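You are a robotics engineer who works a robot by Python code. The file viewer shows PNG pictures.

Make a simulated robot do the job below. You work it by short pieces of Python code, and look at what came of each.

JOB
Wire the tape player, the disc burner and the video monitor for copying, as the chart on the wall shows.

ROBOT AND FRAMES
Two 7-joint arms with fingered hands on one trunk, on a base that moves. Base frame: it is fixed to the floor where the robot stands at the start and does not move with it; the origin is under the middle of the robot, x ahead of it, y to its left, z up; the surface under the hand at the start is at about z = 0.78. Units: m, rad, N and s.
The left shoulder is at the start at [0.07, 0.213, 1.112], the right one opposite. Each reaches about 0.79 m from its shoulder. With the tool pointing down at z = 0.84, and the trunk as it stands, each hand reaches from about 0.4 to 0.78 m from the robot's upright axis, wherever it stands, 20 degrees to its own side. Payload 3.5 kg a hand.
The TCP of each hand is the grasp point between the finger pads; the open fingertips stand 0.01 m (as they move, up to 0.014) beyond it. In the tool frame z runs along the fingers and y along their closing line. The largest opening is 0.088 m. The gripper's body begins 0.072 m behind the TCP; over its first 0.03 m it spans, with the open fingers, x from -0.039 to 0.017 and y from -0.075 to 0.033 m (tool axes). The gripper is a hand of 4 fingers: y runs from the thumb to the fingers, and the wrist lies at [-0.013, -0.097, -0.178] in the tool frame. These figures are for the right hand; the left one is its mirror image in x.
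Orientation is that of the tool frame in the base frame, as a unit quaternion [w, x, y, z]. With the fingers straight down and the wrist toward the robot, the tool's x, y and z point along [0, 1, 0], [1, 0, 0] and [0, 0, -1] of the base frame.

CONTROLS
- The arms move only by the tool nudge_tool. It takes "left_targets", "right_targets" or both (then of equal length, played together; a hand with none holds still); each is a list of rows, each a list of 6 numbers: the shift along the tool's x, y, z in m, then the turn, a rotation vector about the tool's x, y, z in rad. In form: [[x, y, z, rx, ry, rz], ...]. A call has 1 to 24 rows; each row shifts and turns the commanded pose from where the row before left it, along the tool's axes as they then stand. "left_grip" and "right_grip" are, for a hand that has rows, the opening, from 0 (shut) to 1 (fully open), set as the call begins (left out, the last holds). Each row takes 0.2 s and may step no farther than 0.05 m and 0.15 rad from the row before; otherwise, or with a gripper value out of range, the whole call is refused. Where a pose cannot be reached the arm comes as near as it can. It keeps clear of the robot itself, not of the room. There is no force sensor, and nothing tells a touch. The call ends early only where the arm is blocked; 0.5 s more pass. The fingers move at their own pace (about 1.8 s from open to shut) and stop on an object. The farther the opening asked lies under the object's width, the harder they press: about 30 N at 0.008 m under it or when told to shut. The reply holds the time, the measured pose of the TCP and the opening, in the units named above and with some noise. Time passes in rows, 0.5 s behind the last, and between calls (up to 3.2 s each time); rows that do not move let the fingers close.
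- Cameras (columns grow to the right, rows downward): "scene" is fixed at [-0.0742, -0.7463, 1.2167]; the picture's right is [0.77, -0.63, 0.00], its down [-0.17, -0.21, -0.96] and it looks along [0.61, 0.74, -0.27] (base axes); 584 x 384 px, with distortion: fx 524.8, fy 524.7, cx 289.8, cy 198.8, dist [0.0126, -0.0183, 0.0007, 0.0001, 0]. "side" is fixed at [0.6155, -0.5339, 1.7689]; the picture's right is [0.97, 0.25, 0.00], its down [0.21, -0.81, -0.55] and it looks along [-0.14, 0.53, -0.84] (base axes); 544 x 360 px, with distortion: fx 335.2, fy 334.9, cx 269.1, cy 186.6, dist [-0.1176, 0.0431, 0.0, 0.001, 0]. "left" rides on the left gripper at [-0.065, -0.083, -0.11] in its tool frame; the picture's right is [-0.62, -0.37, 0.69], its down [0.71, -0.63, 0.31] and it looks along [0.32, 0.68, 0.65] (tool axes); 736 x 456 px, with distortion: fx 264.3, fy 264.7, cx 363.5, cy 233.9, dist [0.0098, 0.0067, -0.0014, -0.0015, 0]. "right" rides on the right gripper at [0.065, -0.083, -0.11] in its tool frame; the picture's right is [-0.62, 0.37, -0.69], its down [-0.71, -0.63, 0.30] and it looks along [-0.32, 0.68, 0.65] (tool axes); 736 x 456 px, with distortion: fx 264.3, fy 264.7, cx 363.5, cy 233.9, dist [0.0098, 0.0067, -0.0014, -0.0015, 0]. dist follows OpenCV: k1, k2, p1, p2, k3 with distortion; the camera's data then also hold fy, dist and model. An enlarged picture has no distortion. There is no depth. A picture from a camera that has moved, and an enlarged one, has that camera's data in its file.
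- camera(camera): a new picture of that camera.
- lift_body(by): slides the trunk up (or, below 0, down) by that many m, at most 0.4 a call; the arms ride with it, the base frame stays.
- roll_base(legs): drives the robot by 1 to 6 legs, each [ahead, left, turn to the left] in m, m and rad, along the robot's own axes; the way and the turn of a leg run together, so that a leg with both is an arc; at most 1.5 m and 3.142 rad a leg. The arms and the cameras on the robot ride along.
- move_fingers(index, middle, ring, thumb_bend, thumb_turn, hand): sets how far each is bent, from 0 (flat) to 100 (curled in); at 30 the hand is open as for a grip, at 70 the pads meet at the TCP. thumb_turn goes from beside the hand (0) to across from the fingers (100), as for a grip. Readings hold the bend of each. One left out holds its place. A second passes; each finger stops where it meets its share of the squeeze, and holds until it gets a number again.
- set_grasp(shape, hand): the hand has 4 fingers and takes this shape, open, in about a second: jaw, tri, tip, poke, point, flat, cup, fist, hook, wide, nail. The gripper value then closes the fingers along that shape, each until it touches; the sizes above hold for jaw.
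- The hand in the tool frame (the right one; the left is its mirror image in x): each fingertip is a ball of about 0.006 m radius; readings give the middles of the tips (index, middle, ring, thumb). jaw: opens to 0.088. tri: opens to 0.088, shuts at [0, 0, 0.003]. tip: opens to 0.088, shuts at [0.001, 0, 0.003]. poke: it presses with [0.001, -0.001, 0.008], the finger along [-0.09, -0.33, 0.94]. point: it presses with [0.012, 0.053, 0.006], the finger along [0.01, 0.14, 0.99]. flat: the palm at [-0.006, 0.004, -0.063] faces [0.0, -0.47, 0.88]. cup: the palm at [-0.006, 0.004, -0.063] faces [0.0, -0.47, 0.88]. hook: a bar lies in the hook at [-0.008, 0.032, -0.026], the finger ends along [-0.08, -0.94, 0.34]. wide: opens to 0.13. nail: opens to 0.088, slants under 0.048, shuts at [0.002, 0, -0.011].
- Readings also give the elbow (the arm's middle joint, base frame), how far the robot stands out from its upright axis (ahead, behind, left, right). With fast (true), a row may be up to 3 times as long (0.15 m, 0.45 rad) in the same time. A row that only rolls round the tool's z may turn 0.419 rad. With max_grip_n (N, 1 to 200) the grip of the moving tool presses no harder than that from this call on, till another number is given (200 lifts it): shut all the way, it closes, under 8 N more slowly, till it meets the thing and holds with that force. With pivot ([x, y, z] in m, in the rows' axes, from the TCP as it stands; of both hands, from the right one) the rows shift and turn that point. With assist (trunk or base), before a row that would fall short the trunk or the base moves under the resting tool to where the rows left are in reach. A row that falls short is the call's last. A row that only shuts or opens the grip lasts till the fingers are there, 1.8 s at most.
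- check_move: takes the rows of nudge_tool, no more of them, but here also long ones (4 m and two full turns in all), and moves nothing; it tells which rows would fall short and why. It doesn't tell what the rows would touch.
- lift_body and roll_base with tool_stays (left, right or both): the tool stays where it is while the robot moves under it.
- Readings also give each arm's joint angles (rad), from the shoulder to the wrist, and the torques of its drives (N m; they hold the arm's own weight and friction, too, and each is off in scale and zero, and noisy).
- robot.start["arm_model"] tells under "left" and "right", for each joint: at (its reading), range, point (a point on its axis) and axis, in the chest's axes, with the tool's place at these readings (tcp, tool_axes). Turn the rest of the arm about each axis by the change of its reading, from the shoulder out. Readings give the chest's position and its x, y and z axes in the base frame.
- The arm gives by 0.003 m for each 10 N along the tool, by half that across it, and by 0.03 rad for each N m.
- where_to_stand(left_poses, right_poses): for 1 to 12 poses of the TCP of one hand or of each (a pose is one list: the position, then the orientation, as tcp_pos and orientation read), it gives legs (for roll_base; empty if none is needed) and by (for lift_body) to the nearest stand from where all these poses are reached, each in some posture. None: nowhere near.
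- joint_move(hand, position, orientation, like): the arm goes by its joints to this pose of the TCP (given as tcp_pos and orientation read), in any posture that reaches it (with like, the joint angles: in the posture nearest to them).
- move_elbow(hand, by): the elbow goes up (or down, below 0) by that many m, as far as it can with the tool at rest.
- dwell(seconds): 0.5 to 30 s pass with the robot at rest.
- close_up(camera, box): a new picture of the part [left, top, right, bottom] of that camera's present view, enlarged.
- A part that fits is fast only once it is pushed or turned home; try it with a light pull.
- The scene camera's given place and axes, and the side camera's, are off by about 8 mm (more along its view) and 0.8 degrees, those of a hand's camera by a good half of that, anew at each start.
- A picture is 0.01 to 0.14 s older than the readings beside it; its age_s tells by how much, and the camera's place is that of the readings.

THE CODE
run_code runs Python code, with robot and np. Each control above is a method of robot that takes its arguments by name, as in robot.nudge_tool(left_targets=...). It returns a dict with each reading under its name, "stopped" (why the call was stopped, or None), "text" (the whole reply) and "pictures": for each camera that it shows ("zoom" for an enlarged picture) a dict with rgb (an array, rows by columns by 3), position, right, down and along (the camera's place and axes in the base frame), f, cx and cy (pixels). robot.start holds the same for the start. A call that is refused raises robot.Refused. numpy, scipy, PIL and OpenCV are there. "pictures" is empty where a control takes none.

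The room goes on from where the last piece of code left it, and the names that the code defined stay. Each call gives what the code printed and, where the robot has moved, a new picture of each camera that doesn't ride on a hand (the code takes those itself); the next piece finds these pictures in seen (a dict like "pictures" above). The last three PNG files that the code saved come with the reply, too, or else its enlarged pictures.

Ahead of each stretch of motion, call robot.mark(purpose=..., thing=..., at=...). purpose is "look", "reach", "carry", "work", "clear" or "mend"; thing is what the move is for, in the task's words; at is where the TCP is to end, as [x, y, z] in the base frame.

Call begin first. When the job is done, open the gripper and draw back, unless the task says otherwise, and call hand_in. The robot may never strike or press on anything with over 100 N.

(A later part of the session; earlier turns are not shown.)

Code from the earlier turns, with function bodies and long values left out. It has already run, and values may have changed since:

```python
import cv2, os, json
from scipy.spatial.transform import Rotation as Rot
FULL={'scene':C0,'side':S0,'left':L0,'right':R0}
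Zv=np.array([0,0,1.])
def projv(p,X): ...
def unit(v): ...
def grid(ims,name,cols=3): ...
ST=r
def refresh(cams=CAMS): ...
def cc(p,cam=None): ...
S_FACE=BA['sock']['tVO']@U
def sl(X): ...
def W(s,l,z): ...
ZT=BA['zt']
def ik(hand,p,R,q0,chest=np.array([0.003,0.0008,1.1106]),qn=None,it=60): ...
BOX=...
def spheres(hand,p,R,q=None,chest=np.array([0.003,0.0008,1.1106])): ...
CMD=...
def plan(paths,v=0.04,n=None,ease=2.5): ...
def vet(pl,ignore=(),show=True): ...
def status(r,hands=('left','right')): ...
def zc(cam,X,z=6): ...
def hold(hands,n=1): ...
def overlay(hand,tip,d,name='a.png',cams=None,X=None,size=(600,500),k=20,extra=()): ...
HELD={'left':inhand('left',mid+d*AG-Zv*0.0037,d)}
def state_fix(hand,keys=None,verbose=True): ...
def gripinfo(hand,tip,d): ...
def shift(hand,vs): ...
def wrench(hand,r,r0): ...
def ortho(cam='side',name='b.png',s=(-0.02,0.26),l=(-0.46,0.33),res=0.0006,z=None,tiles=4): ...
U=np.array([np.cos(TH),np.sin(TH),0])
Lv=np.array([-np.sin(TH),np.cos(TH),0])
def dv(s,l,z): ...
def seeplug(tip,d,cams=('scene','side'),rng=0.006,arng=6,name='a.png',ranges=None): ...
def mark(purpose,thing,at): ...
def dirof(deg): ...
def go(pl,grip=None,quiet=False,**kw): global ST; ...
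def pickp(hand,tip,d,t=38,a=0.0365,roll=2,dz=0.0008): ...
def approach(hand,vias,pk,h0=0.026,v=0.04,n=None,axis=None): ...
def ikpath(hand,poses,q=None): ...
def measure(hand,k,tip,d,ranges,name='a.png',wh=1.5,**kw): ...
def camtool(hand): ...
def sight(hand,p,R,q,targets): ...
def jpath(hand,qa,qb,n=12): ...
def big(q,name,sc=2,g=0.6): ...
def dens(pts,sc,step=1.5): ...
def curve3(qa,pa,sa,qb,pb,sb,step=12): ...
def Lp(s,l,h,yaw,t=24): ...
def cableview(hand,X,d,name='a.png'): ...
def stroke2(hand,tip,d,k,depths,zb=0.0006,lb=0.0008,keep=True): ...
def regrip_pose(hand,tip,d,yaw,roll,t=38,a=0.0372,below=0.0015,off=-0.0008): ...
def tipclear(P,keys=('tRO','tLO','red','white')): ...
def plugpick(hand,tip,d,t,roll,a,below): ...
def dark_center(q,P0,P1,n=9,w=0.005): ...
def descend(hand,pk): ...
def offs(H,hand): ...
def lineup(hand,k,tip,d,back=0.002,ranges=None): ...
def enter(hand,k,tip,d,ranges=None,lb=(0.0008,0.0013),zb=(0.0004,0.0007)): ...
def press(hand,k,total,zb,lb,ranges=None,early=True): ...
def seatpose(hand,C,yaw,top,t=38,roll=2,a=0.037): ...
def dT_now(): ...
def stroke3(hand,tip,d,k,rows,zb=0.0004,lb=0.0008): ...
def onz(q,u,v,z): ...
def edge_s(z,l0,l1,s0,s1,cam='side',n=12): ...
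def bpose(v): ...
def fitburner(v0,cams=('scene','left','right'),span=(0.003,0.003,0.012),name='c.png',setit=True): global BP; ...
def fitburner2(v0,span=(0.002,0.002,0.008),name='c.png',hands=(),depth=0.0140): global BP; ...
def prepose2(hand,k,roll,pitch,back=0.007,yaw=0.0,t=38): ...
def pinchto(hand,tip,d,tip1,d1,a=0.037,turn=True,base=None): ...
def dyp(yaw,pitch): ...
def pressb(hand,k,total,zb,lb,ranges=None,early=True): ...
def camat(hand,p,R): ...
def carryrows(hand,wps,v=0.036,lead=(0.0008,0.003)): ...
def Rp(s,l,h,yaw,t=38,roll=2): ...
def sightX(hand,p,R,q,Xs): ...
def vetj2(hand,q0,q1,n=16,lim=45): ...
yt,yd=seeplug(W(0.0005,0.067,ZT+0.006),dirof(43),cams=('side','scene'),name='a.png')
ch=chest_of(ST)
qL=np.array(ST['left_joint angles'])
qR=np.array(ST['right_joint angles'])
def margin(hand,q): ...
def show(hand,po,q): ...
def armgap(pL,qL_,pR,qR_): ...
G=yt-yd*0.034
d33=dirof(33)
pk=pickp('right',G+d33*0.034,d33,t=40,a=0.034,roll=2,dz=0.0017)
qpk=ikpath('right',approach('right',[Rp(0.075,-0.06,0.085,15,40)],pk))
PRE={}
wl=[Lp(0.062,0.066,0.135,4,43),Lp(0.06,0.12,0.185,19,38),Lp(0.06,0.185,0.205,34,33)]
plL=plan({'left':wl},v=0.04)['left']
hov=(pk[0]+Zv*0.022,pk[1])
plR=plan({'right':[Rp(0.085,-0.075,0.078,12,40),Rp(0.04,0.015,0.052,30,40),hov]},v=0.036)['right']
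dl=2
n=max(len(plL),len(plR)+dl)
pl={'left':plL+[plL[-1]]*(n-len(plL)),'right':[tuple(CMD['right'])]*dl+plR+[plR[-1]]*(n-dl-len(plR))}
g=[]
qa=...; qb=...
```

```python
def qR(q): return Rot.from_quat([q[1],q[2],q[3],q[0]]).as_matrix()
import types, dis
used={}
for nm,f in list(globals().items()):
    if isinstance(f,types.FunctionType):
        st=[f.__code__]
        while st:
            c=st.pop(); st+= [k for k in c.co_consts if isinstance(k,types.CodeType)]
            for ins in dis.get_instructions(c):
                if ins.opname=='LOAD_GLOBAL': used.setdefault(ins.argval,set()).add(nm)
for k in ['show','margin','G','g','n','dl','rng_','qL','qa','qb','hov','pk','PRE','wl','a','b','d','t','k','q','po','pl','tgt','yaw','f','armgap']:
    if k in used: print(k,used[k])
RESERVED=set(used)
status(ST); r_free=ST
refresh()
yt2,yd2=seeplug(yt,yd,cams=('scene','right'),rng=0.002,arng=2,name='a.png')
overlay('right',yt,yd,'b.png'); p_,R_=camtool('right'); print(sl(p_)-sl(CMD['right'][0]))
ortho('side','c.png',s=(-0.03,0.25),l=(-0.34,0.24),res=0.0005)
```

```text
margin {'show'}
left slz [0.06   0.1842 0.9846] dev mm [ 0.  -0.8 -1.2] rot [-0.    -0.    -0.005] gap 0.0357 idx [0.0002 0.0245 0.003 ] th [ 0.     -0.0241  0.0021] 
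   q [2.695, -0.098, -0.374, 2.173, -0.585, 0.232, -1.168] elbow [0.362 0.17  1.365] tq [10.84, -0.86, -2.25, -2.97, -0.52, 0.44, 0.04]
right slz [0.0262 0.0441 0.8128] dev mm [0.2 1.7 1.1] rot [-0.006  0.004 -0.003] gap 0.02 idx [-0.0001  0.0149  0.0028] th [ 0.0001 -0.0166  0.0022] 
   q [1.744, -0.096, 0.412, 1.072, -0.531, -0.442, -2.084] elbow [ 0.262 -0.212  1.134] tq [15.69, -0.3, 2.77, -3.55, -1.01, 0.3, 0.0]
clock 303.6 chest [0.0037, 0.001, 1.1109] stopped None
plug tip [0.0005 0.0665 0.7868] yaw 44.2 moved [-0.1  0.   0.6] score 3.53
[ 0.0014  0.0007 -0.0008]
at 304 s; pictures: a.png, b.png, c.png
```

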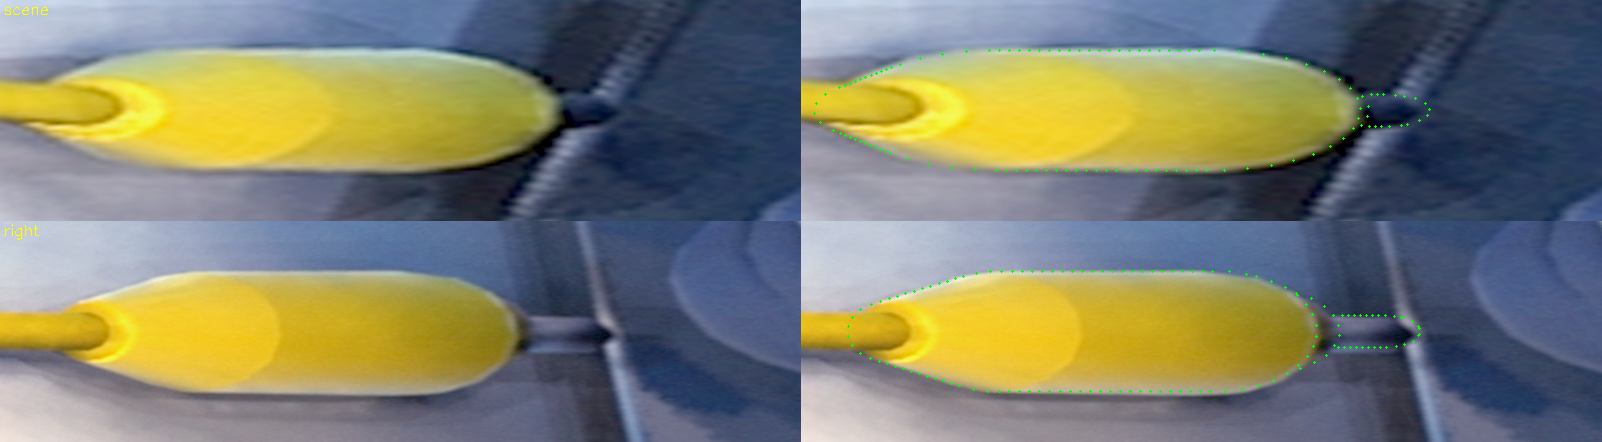

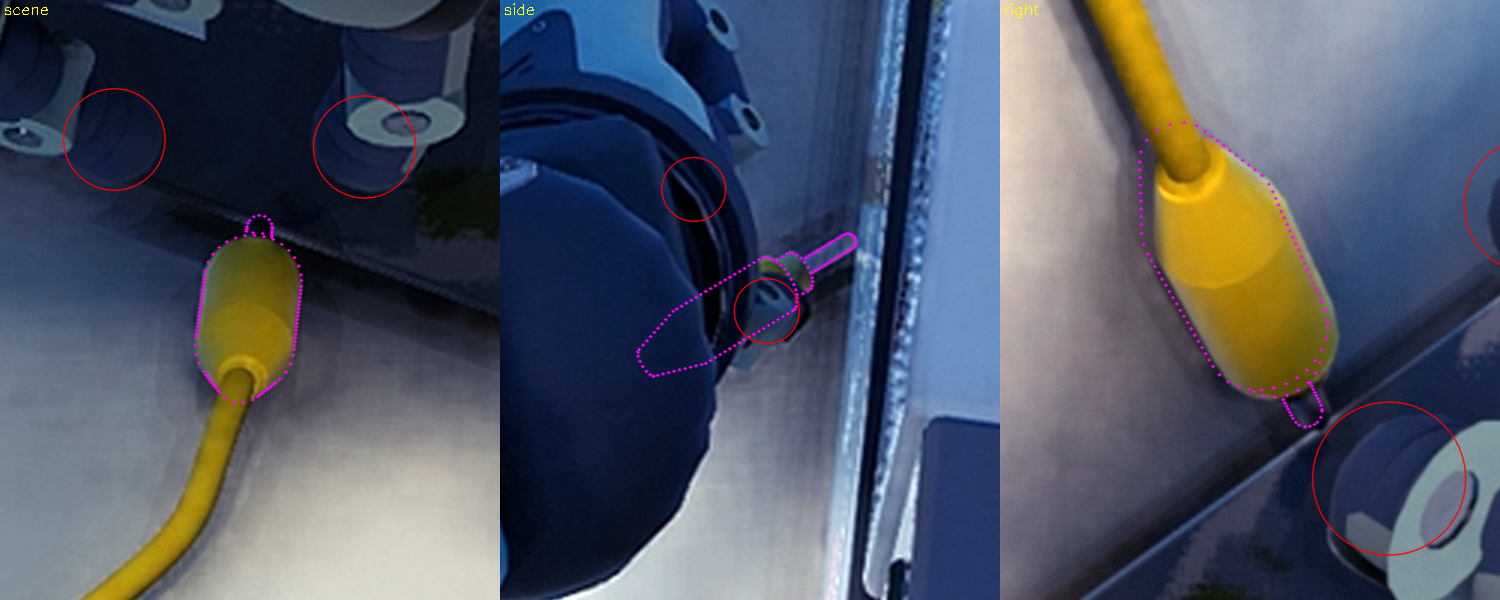

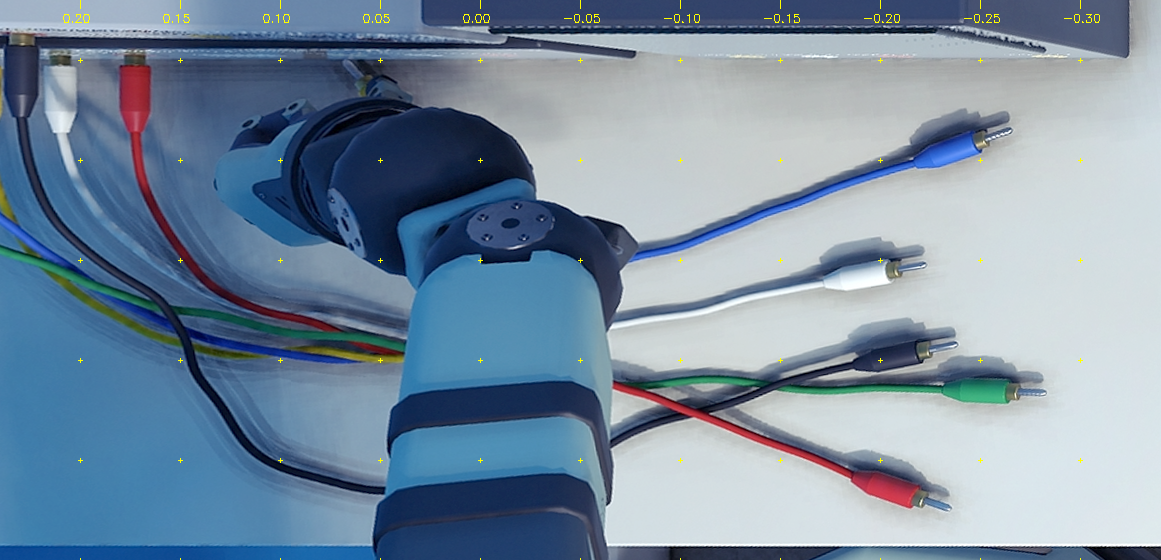

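```python
pk=(pk[0]+dv(-0.0009,-0.0009,0),pk[1])
go(descend('right',pk),quiet=True)
go(hold(['right'],1),grip={'right':0.0},max_grip_n=7)
print(wrench('right',ST,r_free))
refresh()
yt2,yd2=seeplug(yt,yd,cams=('scene','right'),rng=0.003,arng=10,name='a.png',ranges={'scene':[(0,0.022),(0.041,0.052)],'right':[(0,0.005),(0.039,0.052)]})
overlay('right',yt2,yd2,'b.png'); H=gripinfo('right',yt2,yd2)
```

```text
right slz [0.0254 0.0417 0.7897] dev mm [ 0.3  0.2 -0. ] rot [-0.006  0.005 -0.005] gap 0.0115 idx [0.0004 0.01   0.0019] th [-0.0005 -0.0105  0.0022] 
   q [1.674, -0.103, 0.401, 1.007, -0.538, -0.447, -2.1] elbow [ 0.262 -0.21   1.114] tq [15.89, 0.03, 2.35, -3.54, -0.77, 0.31, 0.01]
clock 305.9 chest [0.0039, 0.0012, 1.1109] stopped None
[0.3 0.8 0.3]
plug tip [0.0002 0.0658 0.7868] yaw 45.6 moved [-0.4 -1.4  2. ] score 2.87
in hand [-25.9059   6.3763  22.4639] [-0.7571  0.2225  0.6143]
   index a 31.7 up -0.6 lat 11.0 r 11.0
   thumb a 35.4 up -0.3 lat -9.2 r 9.2
at 306 s; pictures: scene, side, a.png, b.png
```

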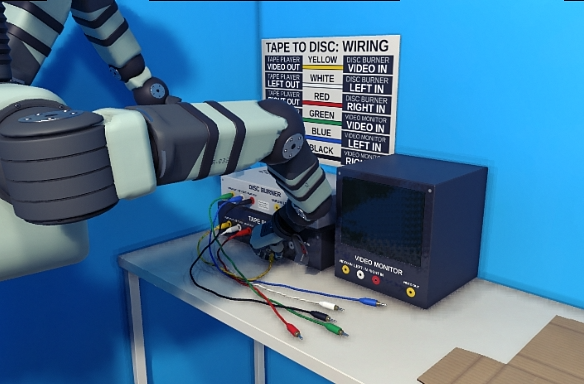

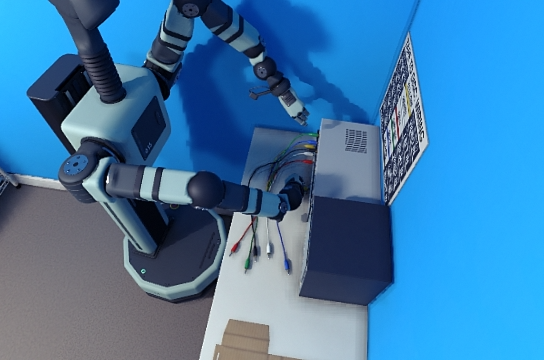

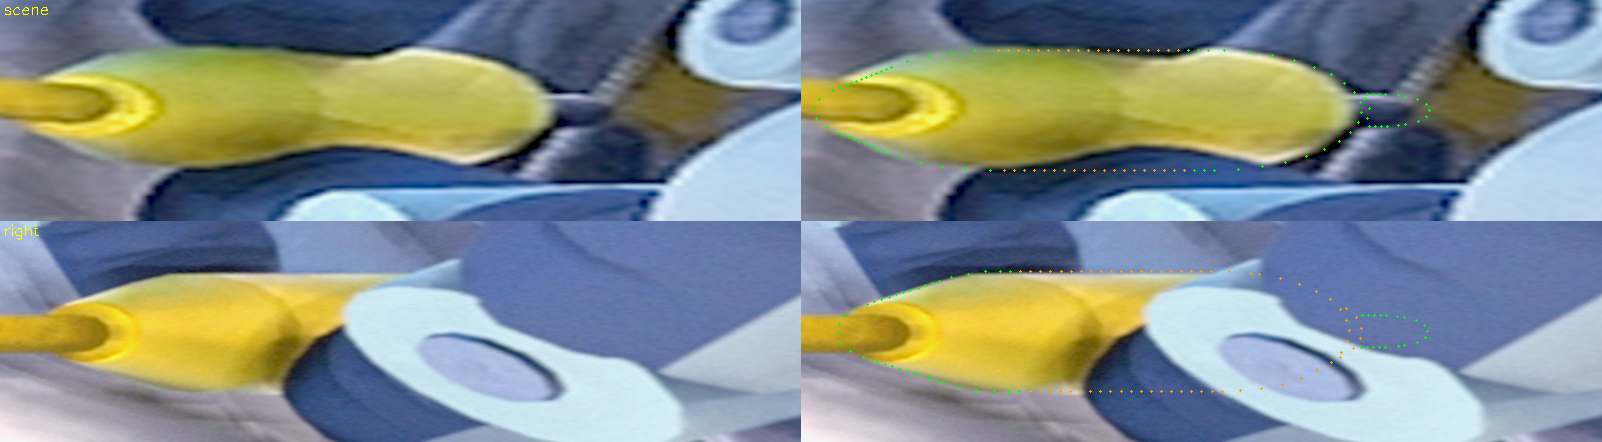

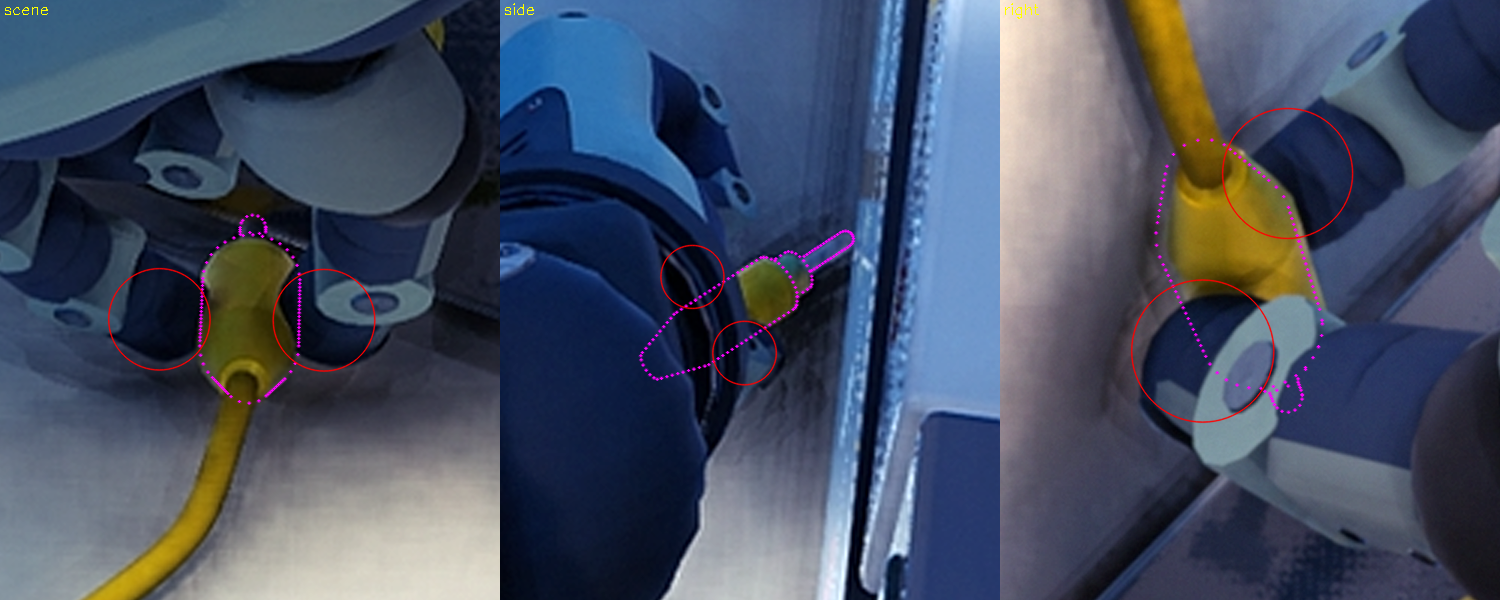

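```python
HELD['right']=H
def tablep(s,l,yaw,dh=0.0,t=40,roll=2,dz=0.0017):
    d=dirof(yaw); p,R=pickp('right',W(s,l,ZT)+d*0.034,d,t=t,a=0.034,roll=roll,dz=dz); return (p+Zv*dh,R)
print(sl(tablep(0.0236,0.042,33)[0]),sl(CMD['right'][0]))
wps=[tablep(0.033,0.016,22,-0.0002),tablep(0.043,-0.035,-4,-0.0003),tablep(0.054,-0.085,-29,-0.0003),tablep(0.064,-0.112,-42,-0.0003)]
pl=plan({'right':wps},v=0.026); vet(pl)
print(np.array([sl(p+R@H[0]) for p,R in pl['right']]).round(3))
```

```text
[0.0248 0.0414 0.7897] [0.0251 0.0415 0.7897]
right 19 rows; ikerr 0.0001 q [ 1.89  0.05  0.64  1.8   0.48  0.74 -1.16] {'tape': (9, 1, 0), 'burner': (22, 18, 0), 'monitor': (27, 19, 0), 'table': (1, 0, 1)} | ['every row is in reach']
[[ 0.     0.062  0.789]
 [ 0.002  0.053  0.789]
 [ 0.004  0.04   0.789]
 [ 0.005  0.028  0.789]
 [ 0.006  0.017  0.789]
 [ 0.007  0.006  0.789]
 [ 0.007 -0.004  0.789]
 [ 0.008 -0.015  0.789]
 [ 0.009 -0.026  0.789]
 [ 0.011 -0.037  0.789]
 [ 0.012 -0.049  0.789]
 [ 0.014 -0.06   0.789]
 [ 0.016 -0.071  0.789]
 [ 0.019 -0.083  0.789]
 [ 0.022 -0.094  0.789]
 [ 0.026 -0.106  0.789]
 [ 0.03  -0.117  0.789]
 [ 0.034 -0.126  0.789]
 [ 0.035 -0.129  0.789]]
at 306 s; pictures: scene, side
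```

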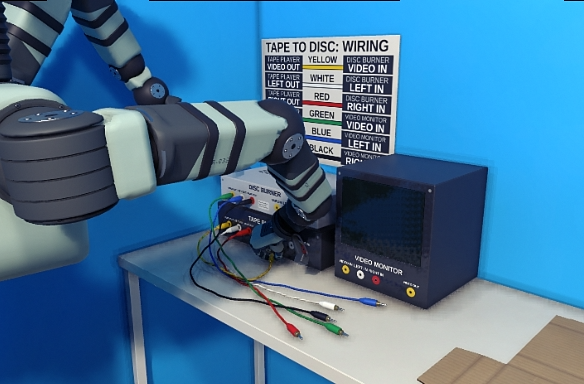

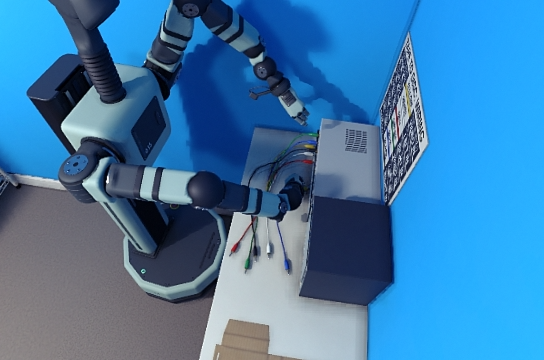

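```python
wps=[tablep(0.036,0.020,24,-0.0002),tablep(0.046,-0.035,-4,-0.0003),tablep(0.055,-0.085,-29,-0.0003),tablep(0.064,-0.112,-42,-0.0003)]
pl=plan({'right':wps},v=0.028)
mark('mend','yellow plug, slid out to get a deeper grip',wps[-1][0])
go(pl)
refresh()
p_,R_=camtool('right'); print(sl(p_)-sl(CMD['right'][0])); tp,dd=p_+R_@H[0],R_@H[1]; dd[2]=0; dd=unit(dd)
yt2,yd2=seeplug(tp,dd,cams=('side','scene','right'),rng=0.006,arng=16,name='a.png',ranges={'side':[(0,0.024)],'scene':[(0,0.022),(0.041,0.052)],'right':[(0,0.005),(0.039,0.052)]})
overlay('right',yt2,yd2,'b.png'); H2=gripinfo('right',yt2,yd2)
ortho('side','c.png',s=(-0.03,0.25),l=(-0.34,0.24),res=0.0005)
```

```text
right slz [ 0.0657 -0.1103  0.7907] dev mm [0.7 0.2 1.3] rot [-0.002 -0.003  0.   ] gap 0.0108 idx [0.0004 0.01   0.0019] th [ 0.0007 -0.0114  0.0014] 
   q [1.88, 0.066, 0.668, 1.803, 0.506, 0.754, -1.173] elbow [ 0.27  -0.251  1.183] tq [13.61, 0.08, 3.54, -1.24, -0.14, 0.5, 0.09]
clock 310.0 chest [0.0037, 0.0013, 1.1133] stopped None
[ 0.0015  0.0004 -0.0001]
plug tip [ 0.0402 -0.1338  0.7868] yaw -40.3 moved [  0.1  -1.4 -11.2] score 3.39
in hand [-25.4553   0.0641  24.6384] [-0.7667  0.0293  0.6413]
   index a 34.1 up 0.9 lat 10.9 r 11.0
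   thumb a 35.3 up 1.0 lat -10.4 r 10.5
at 310 s; pictures: scene, side, a.png, b.png, c.png
```

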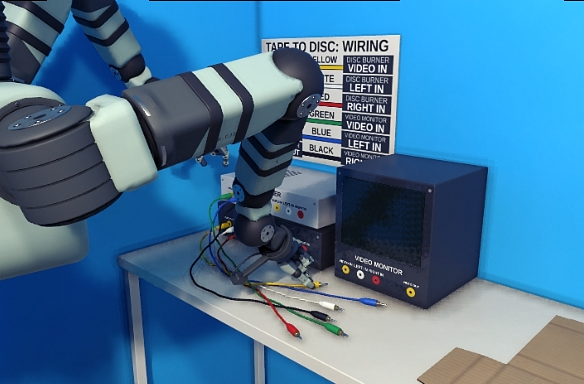

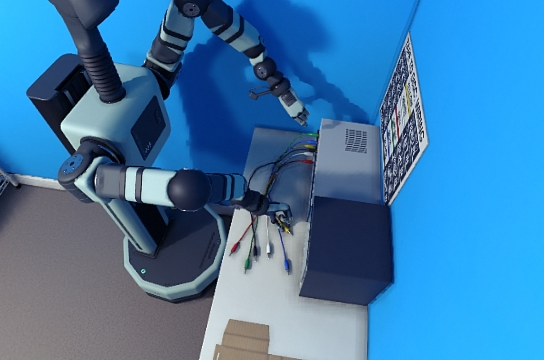

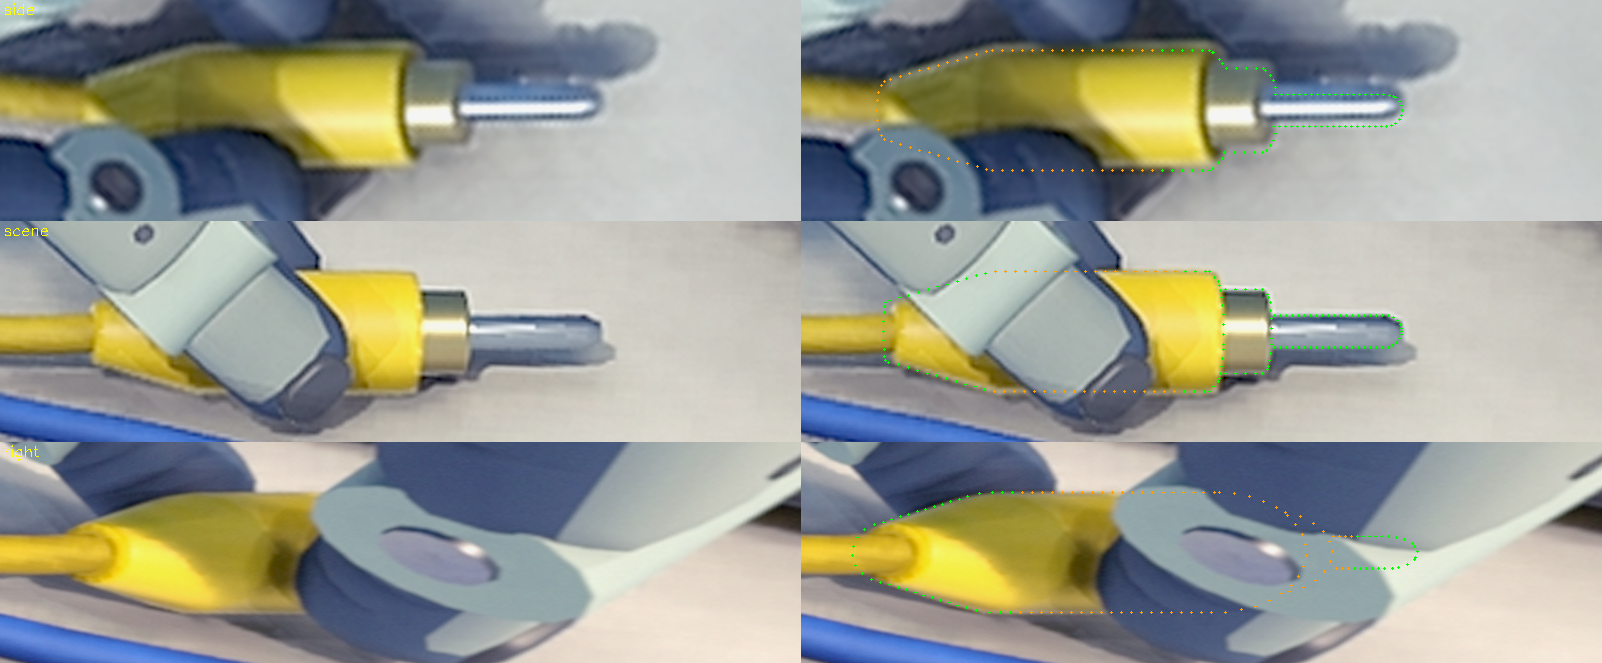

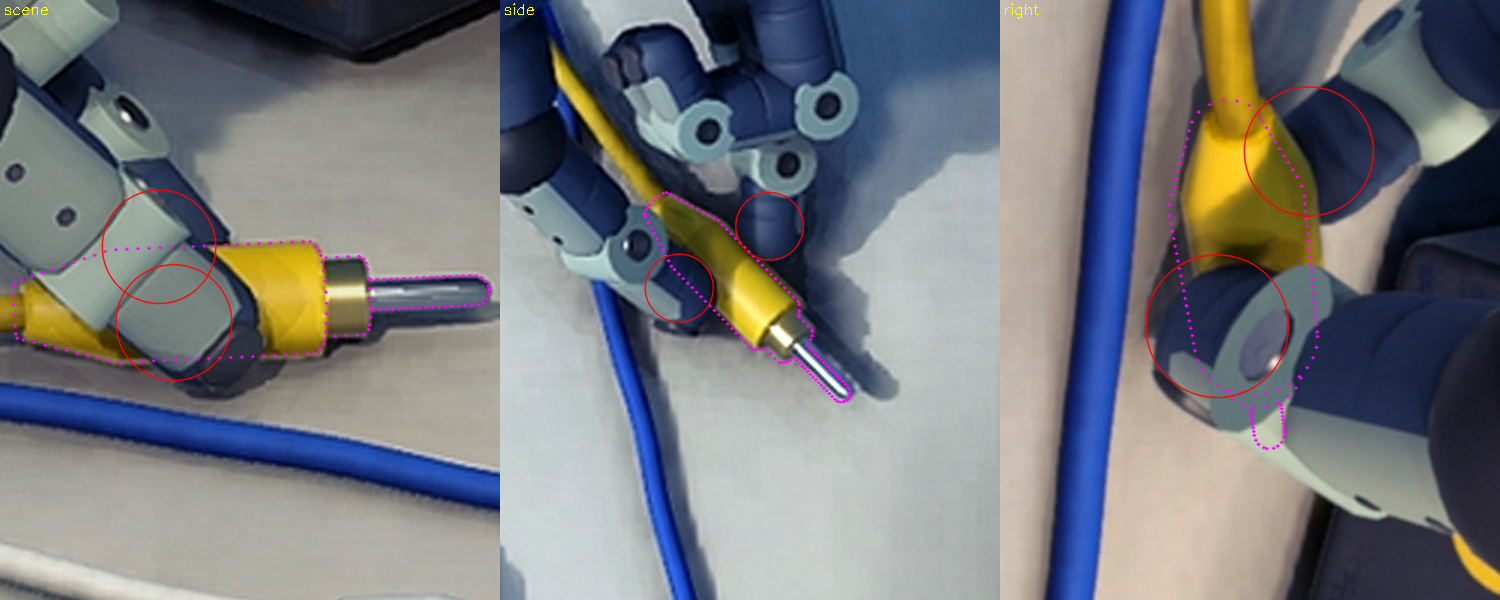

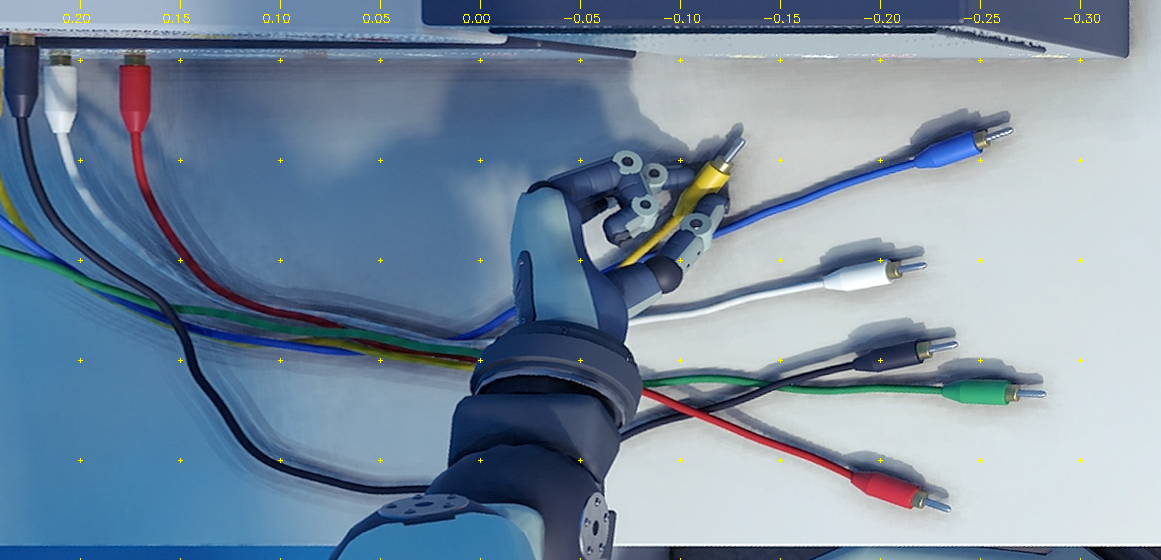

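```python
HELD['right']=H2
go(shift('right',[-Zv*0.0008,-Zv*0.0024,-Zv*0.0034]),grip={'right':0.0},max_grip_n=3.2)
print(wrench('right',ST,r_free))
refresh()
yt2,yd2=seeplug(yt2,yd2,cams=('side','scene','right'),rng=0.002,arng=4,name='a.png',ranges={'side':[(0,0.024)],'scene':[(0,0.022),(0.041,0.052)],'right':[(0.039,0.052)]})
H2=gripinfo('right',yt2,yd2); print(offs(H2,'right'))
```

```text
right slz [ 0.0646 -0.1096  0.79  ] dev mm [-0.4  0.9  4. ] rot [ 0.003 -0.002  0.   ] gap 0.0102 idx [0.0007 0.0088 0.0038] th [ 0.     -0.0104  0.0017] 
   q [1.874, 0.063, 0.663, 1.798, 0.497, 0.759, -1.176] elbow [ 0.271 -0.252  1.178] tq [10.25, 0.06, 1.78, -1.55, -0.17, -0.28, 0.06]
clock 311.1 chest [0.0014, 0.0005, 1.1133] stopped None
[-3.9  2.8  2.4]
plug tip [ 0.0395 -0.1334  0.7868] yaw -39.2 moved [0.3 0.2 1.1] score 3.83
in hand [-26.0883   0.1559  23.7374] [-0.765   0.0484  0.6422]
   index a 32.9 up -2.0 lat 10.2 r 10.4
   thumb a 34.6 up 0.1 lat -8.9 r 8.9
1.406858131516614
at 311 s; pictures: scene, side, a.png
```

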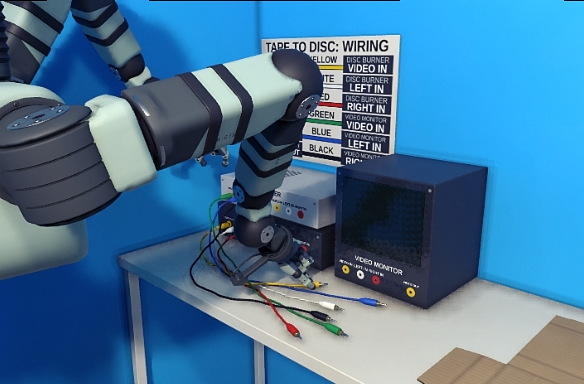

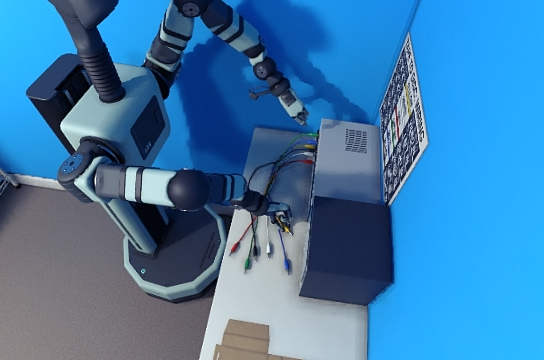

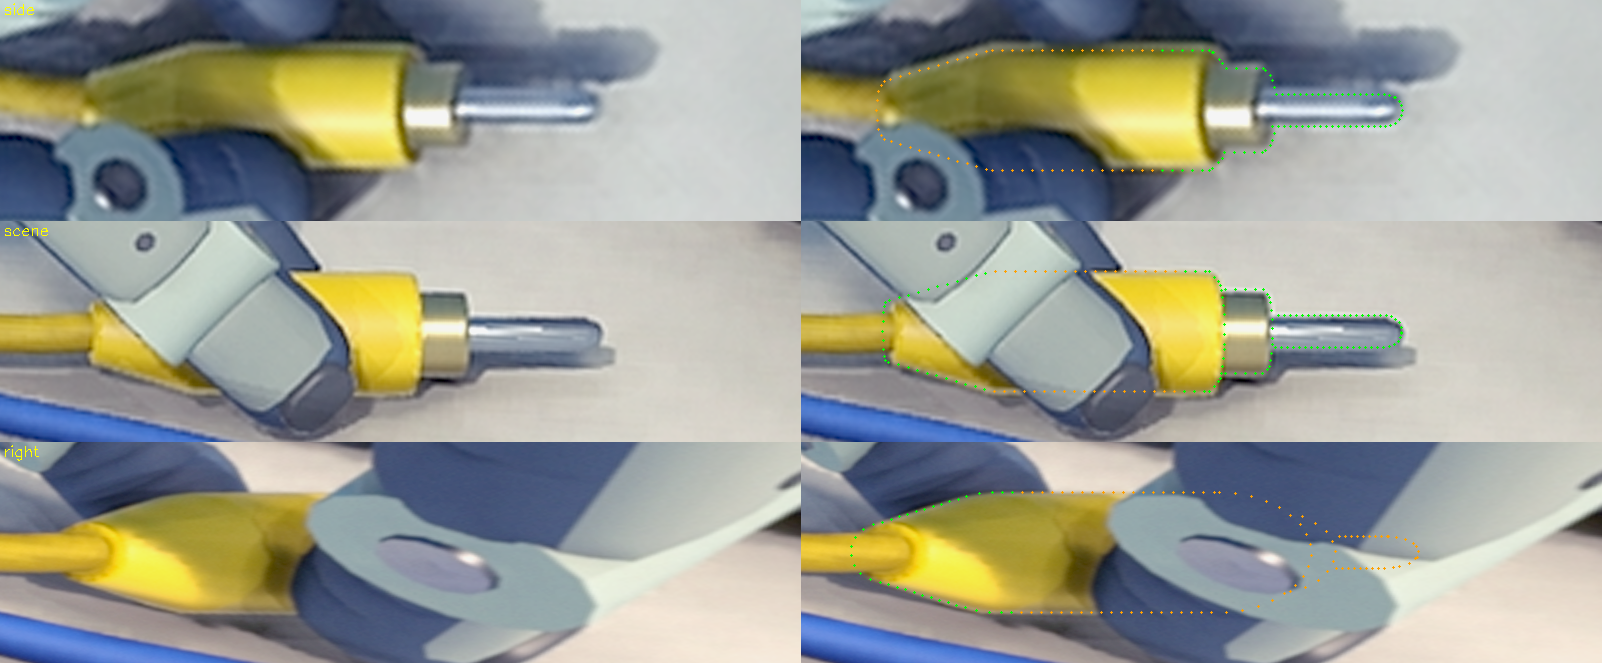

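```python
def cordline(col,s,l,cams=('side','scene','right'),res=0.0002):
    out={}; ims=[]
    ls=np.arange(l[1],l[0],-res); ss=np.arange(s[0],s[1],res); P=(S_FACE-ss)[:,None,None]*U+ls[None,:,None]*Lv+(ZT+0.00225)*Zv
    for cam in cams:
        X=P[len(ss)//2,len(ls)//2]; f=cc(FULL[cam],cam); dist=(X-f['position'])@f['along']; q=zc(cam,X,min(6,max(1.5,dist*12)))
        if cam in('left','right'): q=state_fix(cam,verbose=False)[0](q)
        uv=(projv(q,P)-0.5).astype(np.float32); im=cv2.remap(q['rgb'],uv[...,0],uv[...,1],cv2.INTER_CUBIC); a=im.astype(float)
        m=col(a); pts=[]
        for j in range(10,len(ls),25):
            i=np.nonzero(m[:,j])[0]
            if 12<len(i)<70 and i[-1]-i[0]<len(i)+8 and i[0]>0 and i[-1]<len(ss)-1: pts.append((ls[j],ss[i].mean(),len(i)*res)); cv2.drawMarker(im,(j,int(i.mean())),(255,0,0),0,6,1)
        out[cam]=np.array(pts); ims.append((im,cam))
    grid(ims,'a.png',len(ims)); return out
isblue=lambda a:(a[...,2]-a[...,0]>75)&(a[...,2]-a[...,1]>45)
CL=cordline(isblue,(0.055,0.115),(-0.17,-0.08))
for k_,v_ in CL.items(): print(k_); print(v_.round(4).T)
```

```text
side
[[-0.117  -0.122  -0.127  -0.132  -0.137  -0.142  -0.147  -0.152  -0.157  -0.162  -0.167 ]
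 [ 0.0875  0.0854  0.0833  0.0812  0.0787  0.0766  0.0748  0.0735  0.0716  0.0698  0.0678]
 [ 0.0028  0.0034  0.0036  0.0038  0.0044  0.0042  0.0042  0.0036  0.0042  0.0042  0.0042]]
scene
[[-0.082  -0.087  -0.092  -0.097  -0.102  -0.107  -0.112  -0.117  -0.122  -0.127  -0.132  -0.137  -0.142  -0.147  -0.152  -0.157  -0.162  -0.167 ]
 [ 0.0989  0.0979  0.0967  0.0956  0.0938  0.0917  0.0893  0.0872  0.0851  0.0831  0.0811  0.0787  0.0766  0.0749  0.0735  0.072   0.0703  0.0681]
 [ 0.0076  0.0072  0.0072  0.0074  0.0078  0.0084  0.0084  0.0082  0.008   0.008   0.0084  0.0084  0.0082  0.0076  0.0076  0.0078  0.008   0.0084]]
right
[[-0.082  -0.087  -0.092  -0.097  -0.102  -0.107  -0.112  -0.117  -0.122  -0.127  -0.132  -0.137  -0.142  -0.147  -0.152  -0.157  -0.162  -0.167 ]
 [ 0.0988  0.0977  0.0966  0.0953  0.0934  0.0916  0.0891  0.0867  0.0847  0.083   0.0808  0.0785  0.0763  0.0744  0.073   0.0717  0.0702  0.0678]
 [ 0.007   0.0068  0.0066  0.0068  0.007   0.007   0.0068  0.0068  0.0068  0.007   0.007   0.0068  0.0068  0.007   0.007   0.0068  0.007   0.0066]]
at 311 s; pictures: a.png
```

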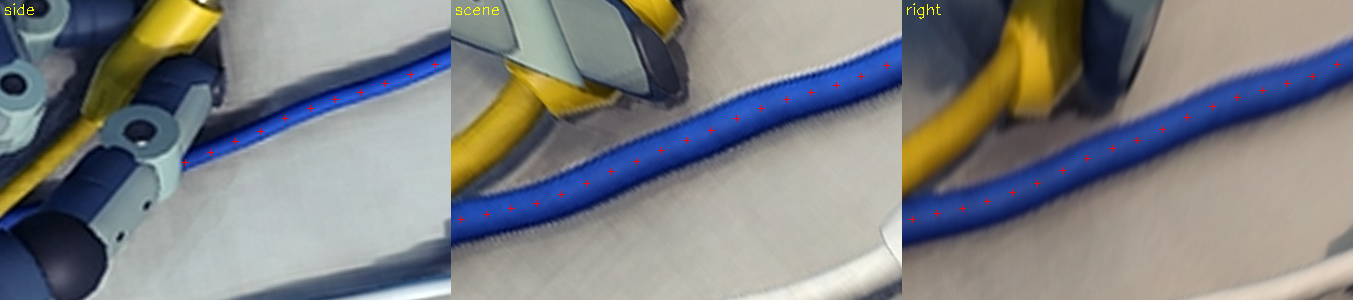

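```python
HELD['right']=H2
sh=dv(0.0185,-0.0075,0)
pl=shift('right',[Zv*0.001,Zv*0.004,Zv*0.0085+sh*0.05,Zv*0.0110+sh*0.35,Zv*0.0110+sh*0.8,Zv*0.0105+sh])
mark('mend','yellow plug, set on the blue cord to deepen the grip',pl['right'][-1][0])
go(pl,grip={'right':0.0},max_grip_n=7)
r_free=ST
refresh()
p_,R_=camtool('right'); print(sl(p_)-sl(CMD['right'][0]))
RRF={'side':[(0,0.024)],'scene':[(0,0.024),(0.045,0.0512)],'right':[(0.039,0.0505)]}
yt2,yd2=measure('right',None,p_+R_@H2[0],R_@H2[1],RRF)
def tell(tip,d,a=0.0355): print('tip',sl(tip)-[0,0,ZT],'yaw %.1f pitch %.1f'%(np.degrees(np.arctan2(d@Lv,d@U)),np.degrees(np.arcsin(d[2]))),'pinch',sl(tip-d*a)-[0,0,ZT])
tell(yt2,yd2); H3=gripinfo('right',yt2,yd2); print(offs(H3,'right'))
overlay('right',yt2,yd2,'b.png')
```

```text
right slz [ 0.0843 -0.1172  0.7978] dev mm [0.9 0.8 1.3] rot [ 0.    -0.001  0.001] gap 0.0095 idx [0.0011 0.01   0.003 ] th [ 0.     -0.0104  0.0017] 
   q [1.915, 0.091, 0.665, 1.901, 0.532, 0.801, -1.133] elbow [ 0.276 -0.26   1.192] tq [13.36, 0.77, 3.39, -1.86, -0.29, 0.38, -0.02]
clock 312.7 chest [0.0041, 0.0002, 1.1124] stopped None
[ 0.0013 -0.0001 -0.0006]
state fix right ['bVI', 'bLI', 'bRI', 'tVI', 'tLI', 'tRI', 'mLI', 'mRI'] [-0.9 -0.8 -0.7  0.5  0.1 -0.5] res [ 0.  -0.4  0.  -0.7 -0.2 -0.2  0.3  0.3  0.2  0.5  0.1  0.3 -0.3  0.5 -0.3 -0.3]
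fit [('side', 200, 212, 0.2), ('scene', 155, 276, 0.16), ('right', 68, 69, 0.18)] sd [0.04 0.05 0.08 0.09 0.07]
tip [ 0.0595 -0.1428  0.0149] yaw -42.6 pitch 2.1 pinch [ 0.0856 -0.1188  0.0136]
in hand [-26.8412  -1.5029  22.8979] [-0.7897 -0.0121  0.6133]
   index a 34.4 up -1.4 lat 11.1 r 11.2
   thumb a 34.1 up 0.3 lat -9.3 r 9.3
1.620866963189291
at 313 s; pictures: scene, side, a.png, b.png
```

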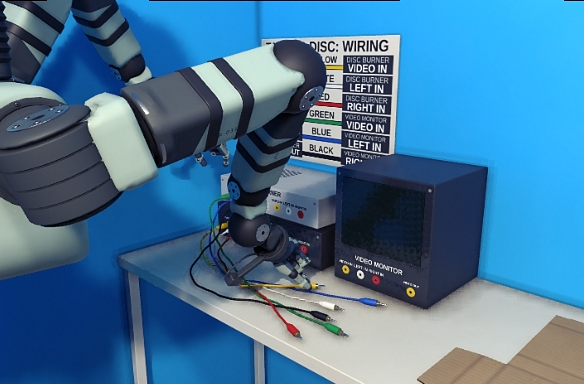

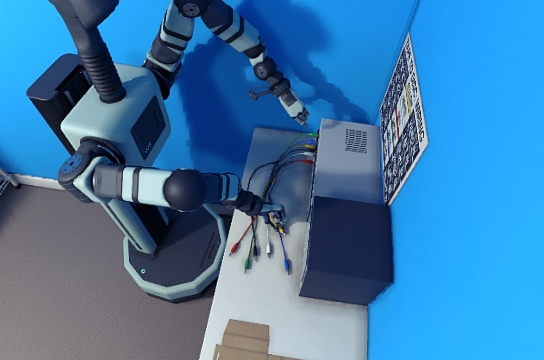

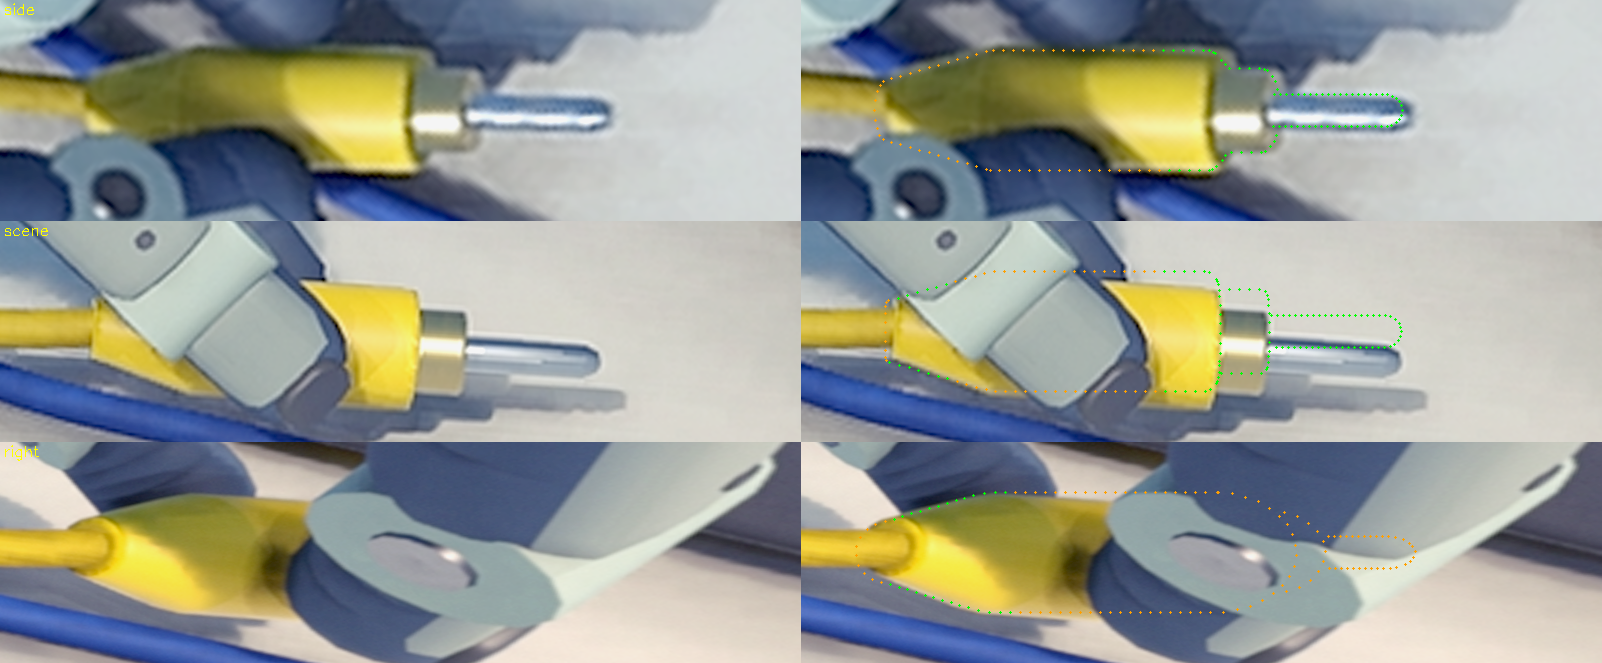

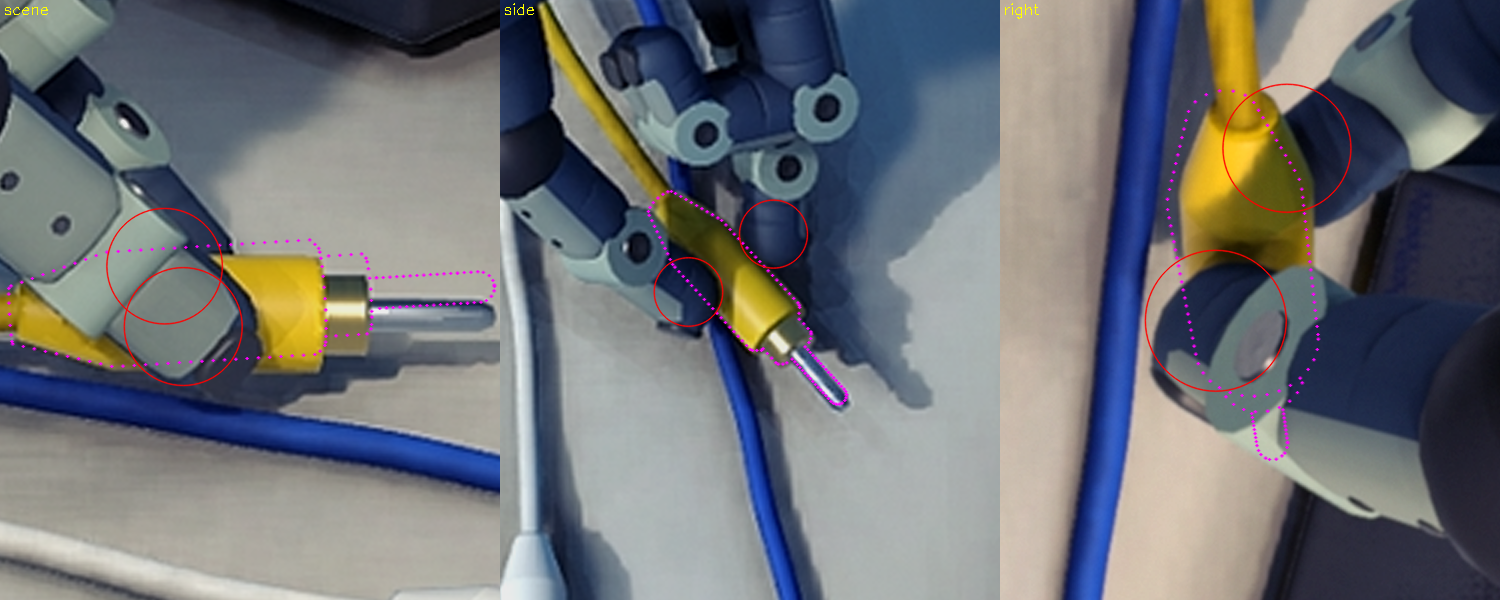

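```python
sx=dv(0.0007,-0.0003,0)
go(shift('right',[-Zv*0.0015+sx*0.6,-Zv*0.0045+sx,-Zv*0.0075+sx,-Zv*0.0098+sx,-Zv*0.0108+sx]),grip={'right':0.0},max_grip_n=3.2)
print(wrench('right',ST,r_free))
refresh()
yt2,yd2=measure('right',None,yt2-Zv*0.006,unit(yd2-Zv*0.07),RRF)
tell(yt2,yd2); H3=gripinfo('right',yt2,yd2); print(offs(H3,'right'))
overlay('right',yt2,yd2,'b.png')
```

```text
right slz [ 0.0844 -0.1179  0.789 ] dev mm [0.3 0.4 3.3] rot [-0.001 -0.007 -0.   ] gap 0.01 idx [-0.0001  0.0107  0.0031] th [-0.0011 -0.0092  0.0021] 
   q [1.892, 0.082, 0.649, 1.885, 0.51, 0.819, -1.143] elbow [ 0.271 -0.256  1.184] tq [9.44, 0.19, 2.37, 0.25, -0.29, -0.48, 0.04]
clock 313.8 chest [0.0037, -0.0002, 1.1129] stopped None
[-2.7 -0.   4.3]
state fix right ['bVI', 'bLI', 'bRI', 'tVI', 'tLI', 'mLI', 'mRI'] [-0.5 -1.  -1.3  0.2  0.2 -0.1] res [ 0.2 -0.5 -0.  -0.7 -0.2  0.2  0.1  0.3  0.   0.7 -0.2  0.5 -0.1 -0.4]
fit [('side', 188, 211, 0.2), ('scene', 136, 274, 0.11), ('right', 46, 74, 0.19)] sd [0.04 0.05 0.04 0.06 0.04]
tip [ 0.0583 -0.1424  0.0092] yaw -39.0 pitch -3.4 pinch [ 0.0859 -0.1201  0.0114]
in hand [-28.3913  -0.2172  21.5086] [-0.7233  0.0544  0.6884]
   index a 32.5 up -6.2 lat 12.7 r 14.1
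   thumb a 33.6 up -4.8 lat -7.2 r 8.6
-3.9865659542117817
at 315 s; pictures: scene, side, a.png, b.png
```

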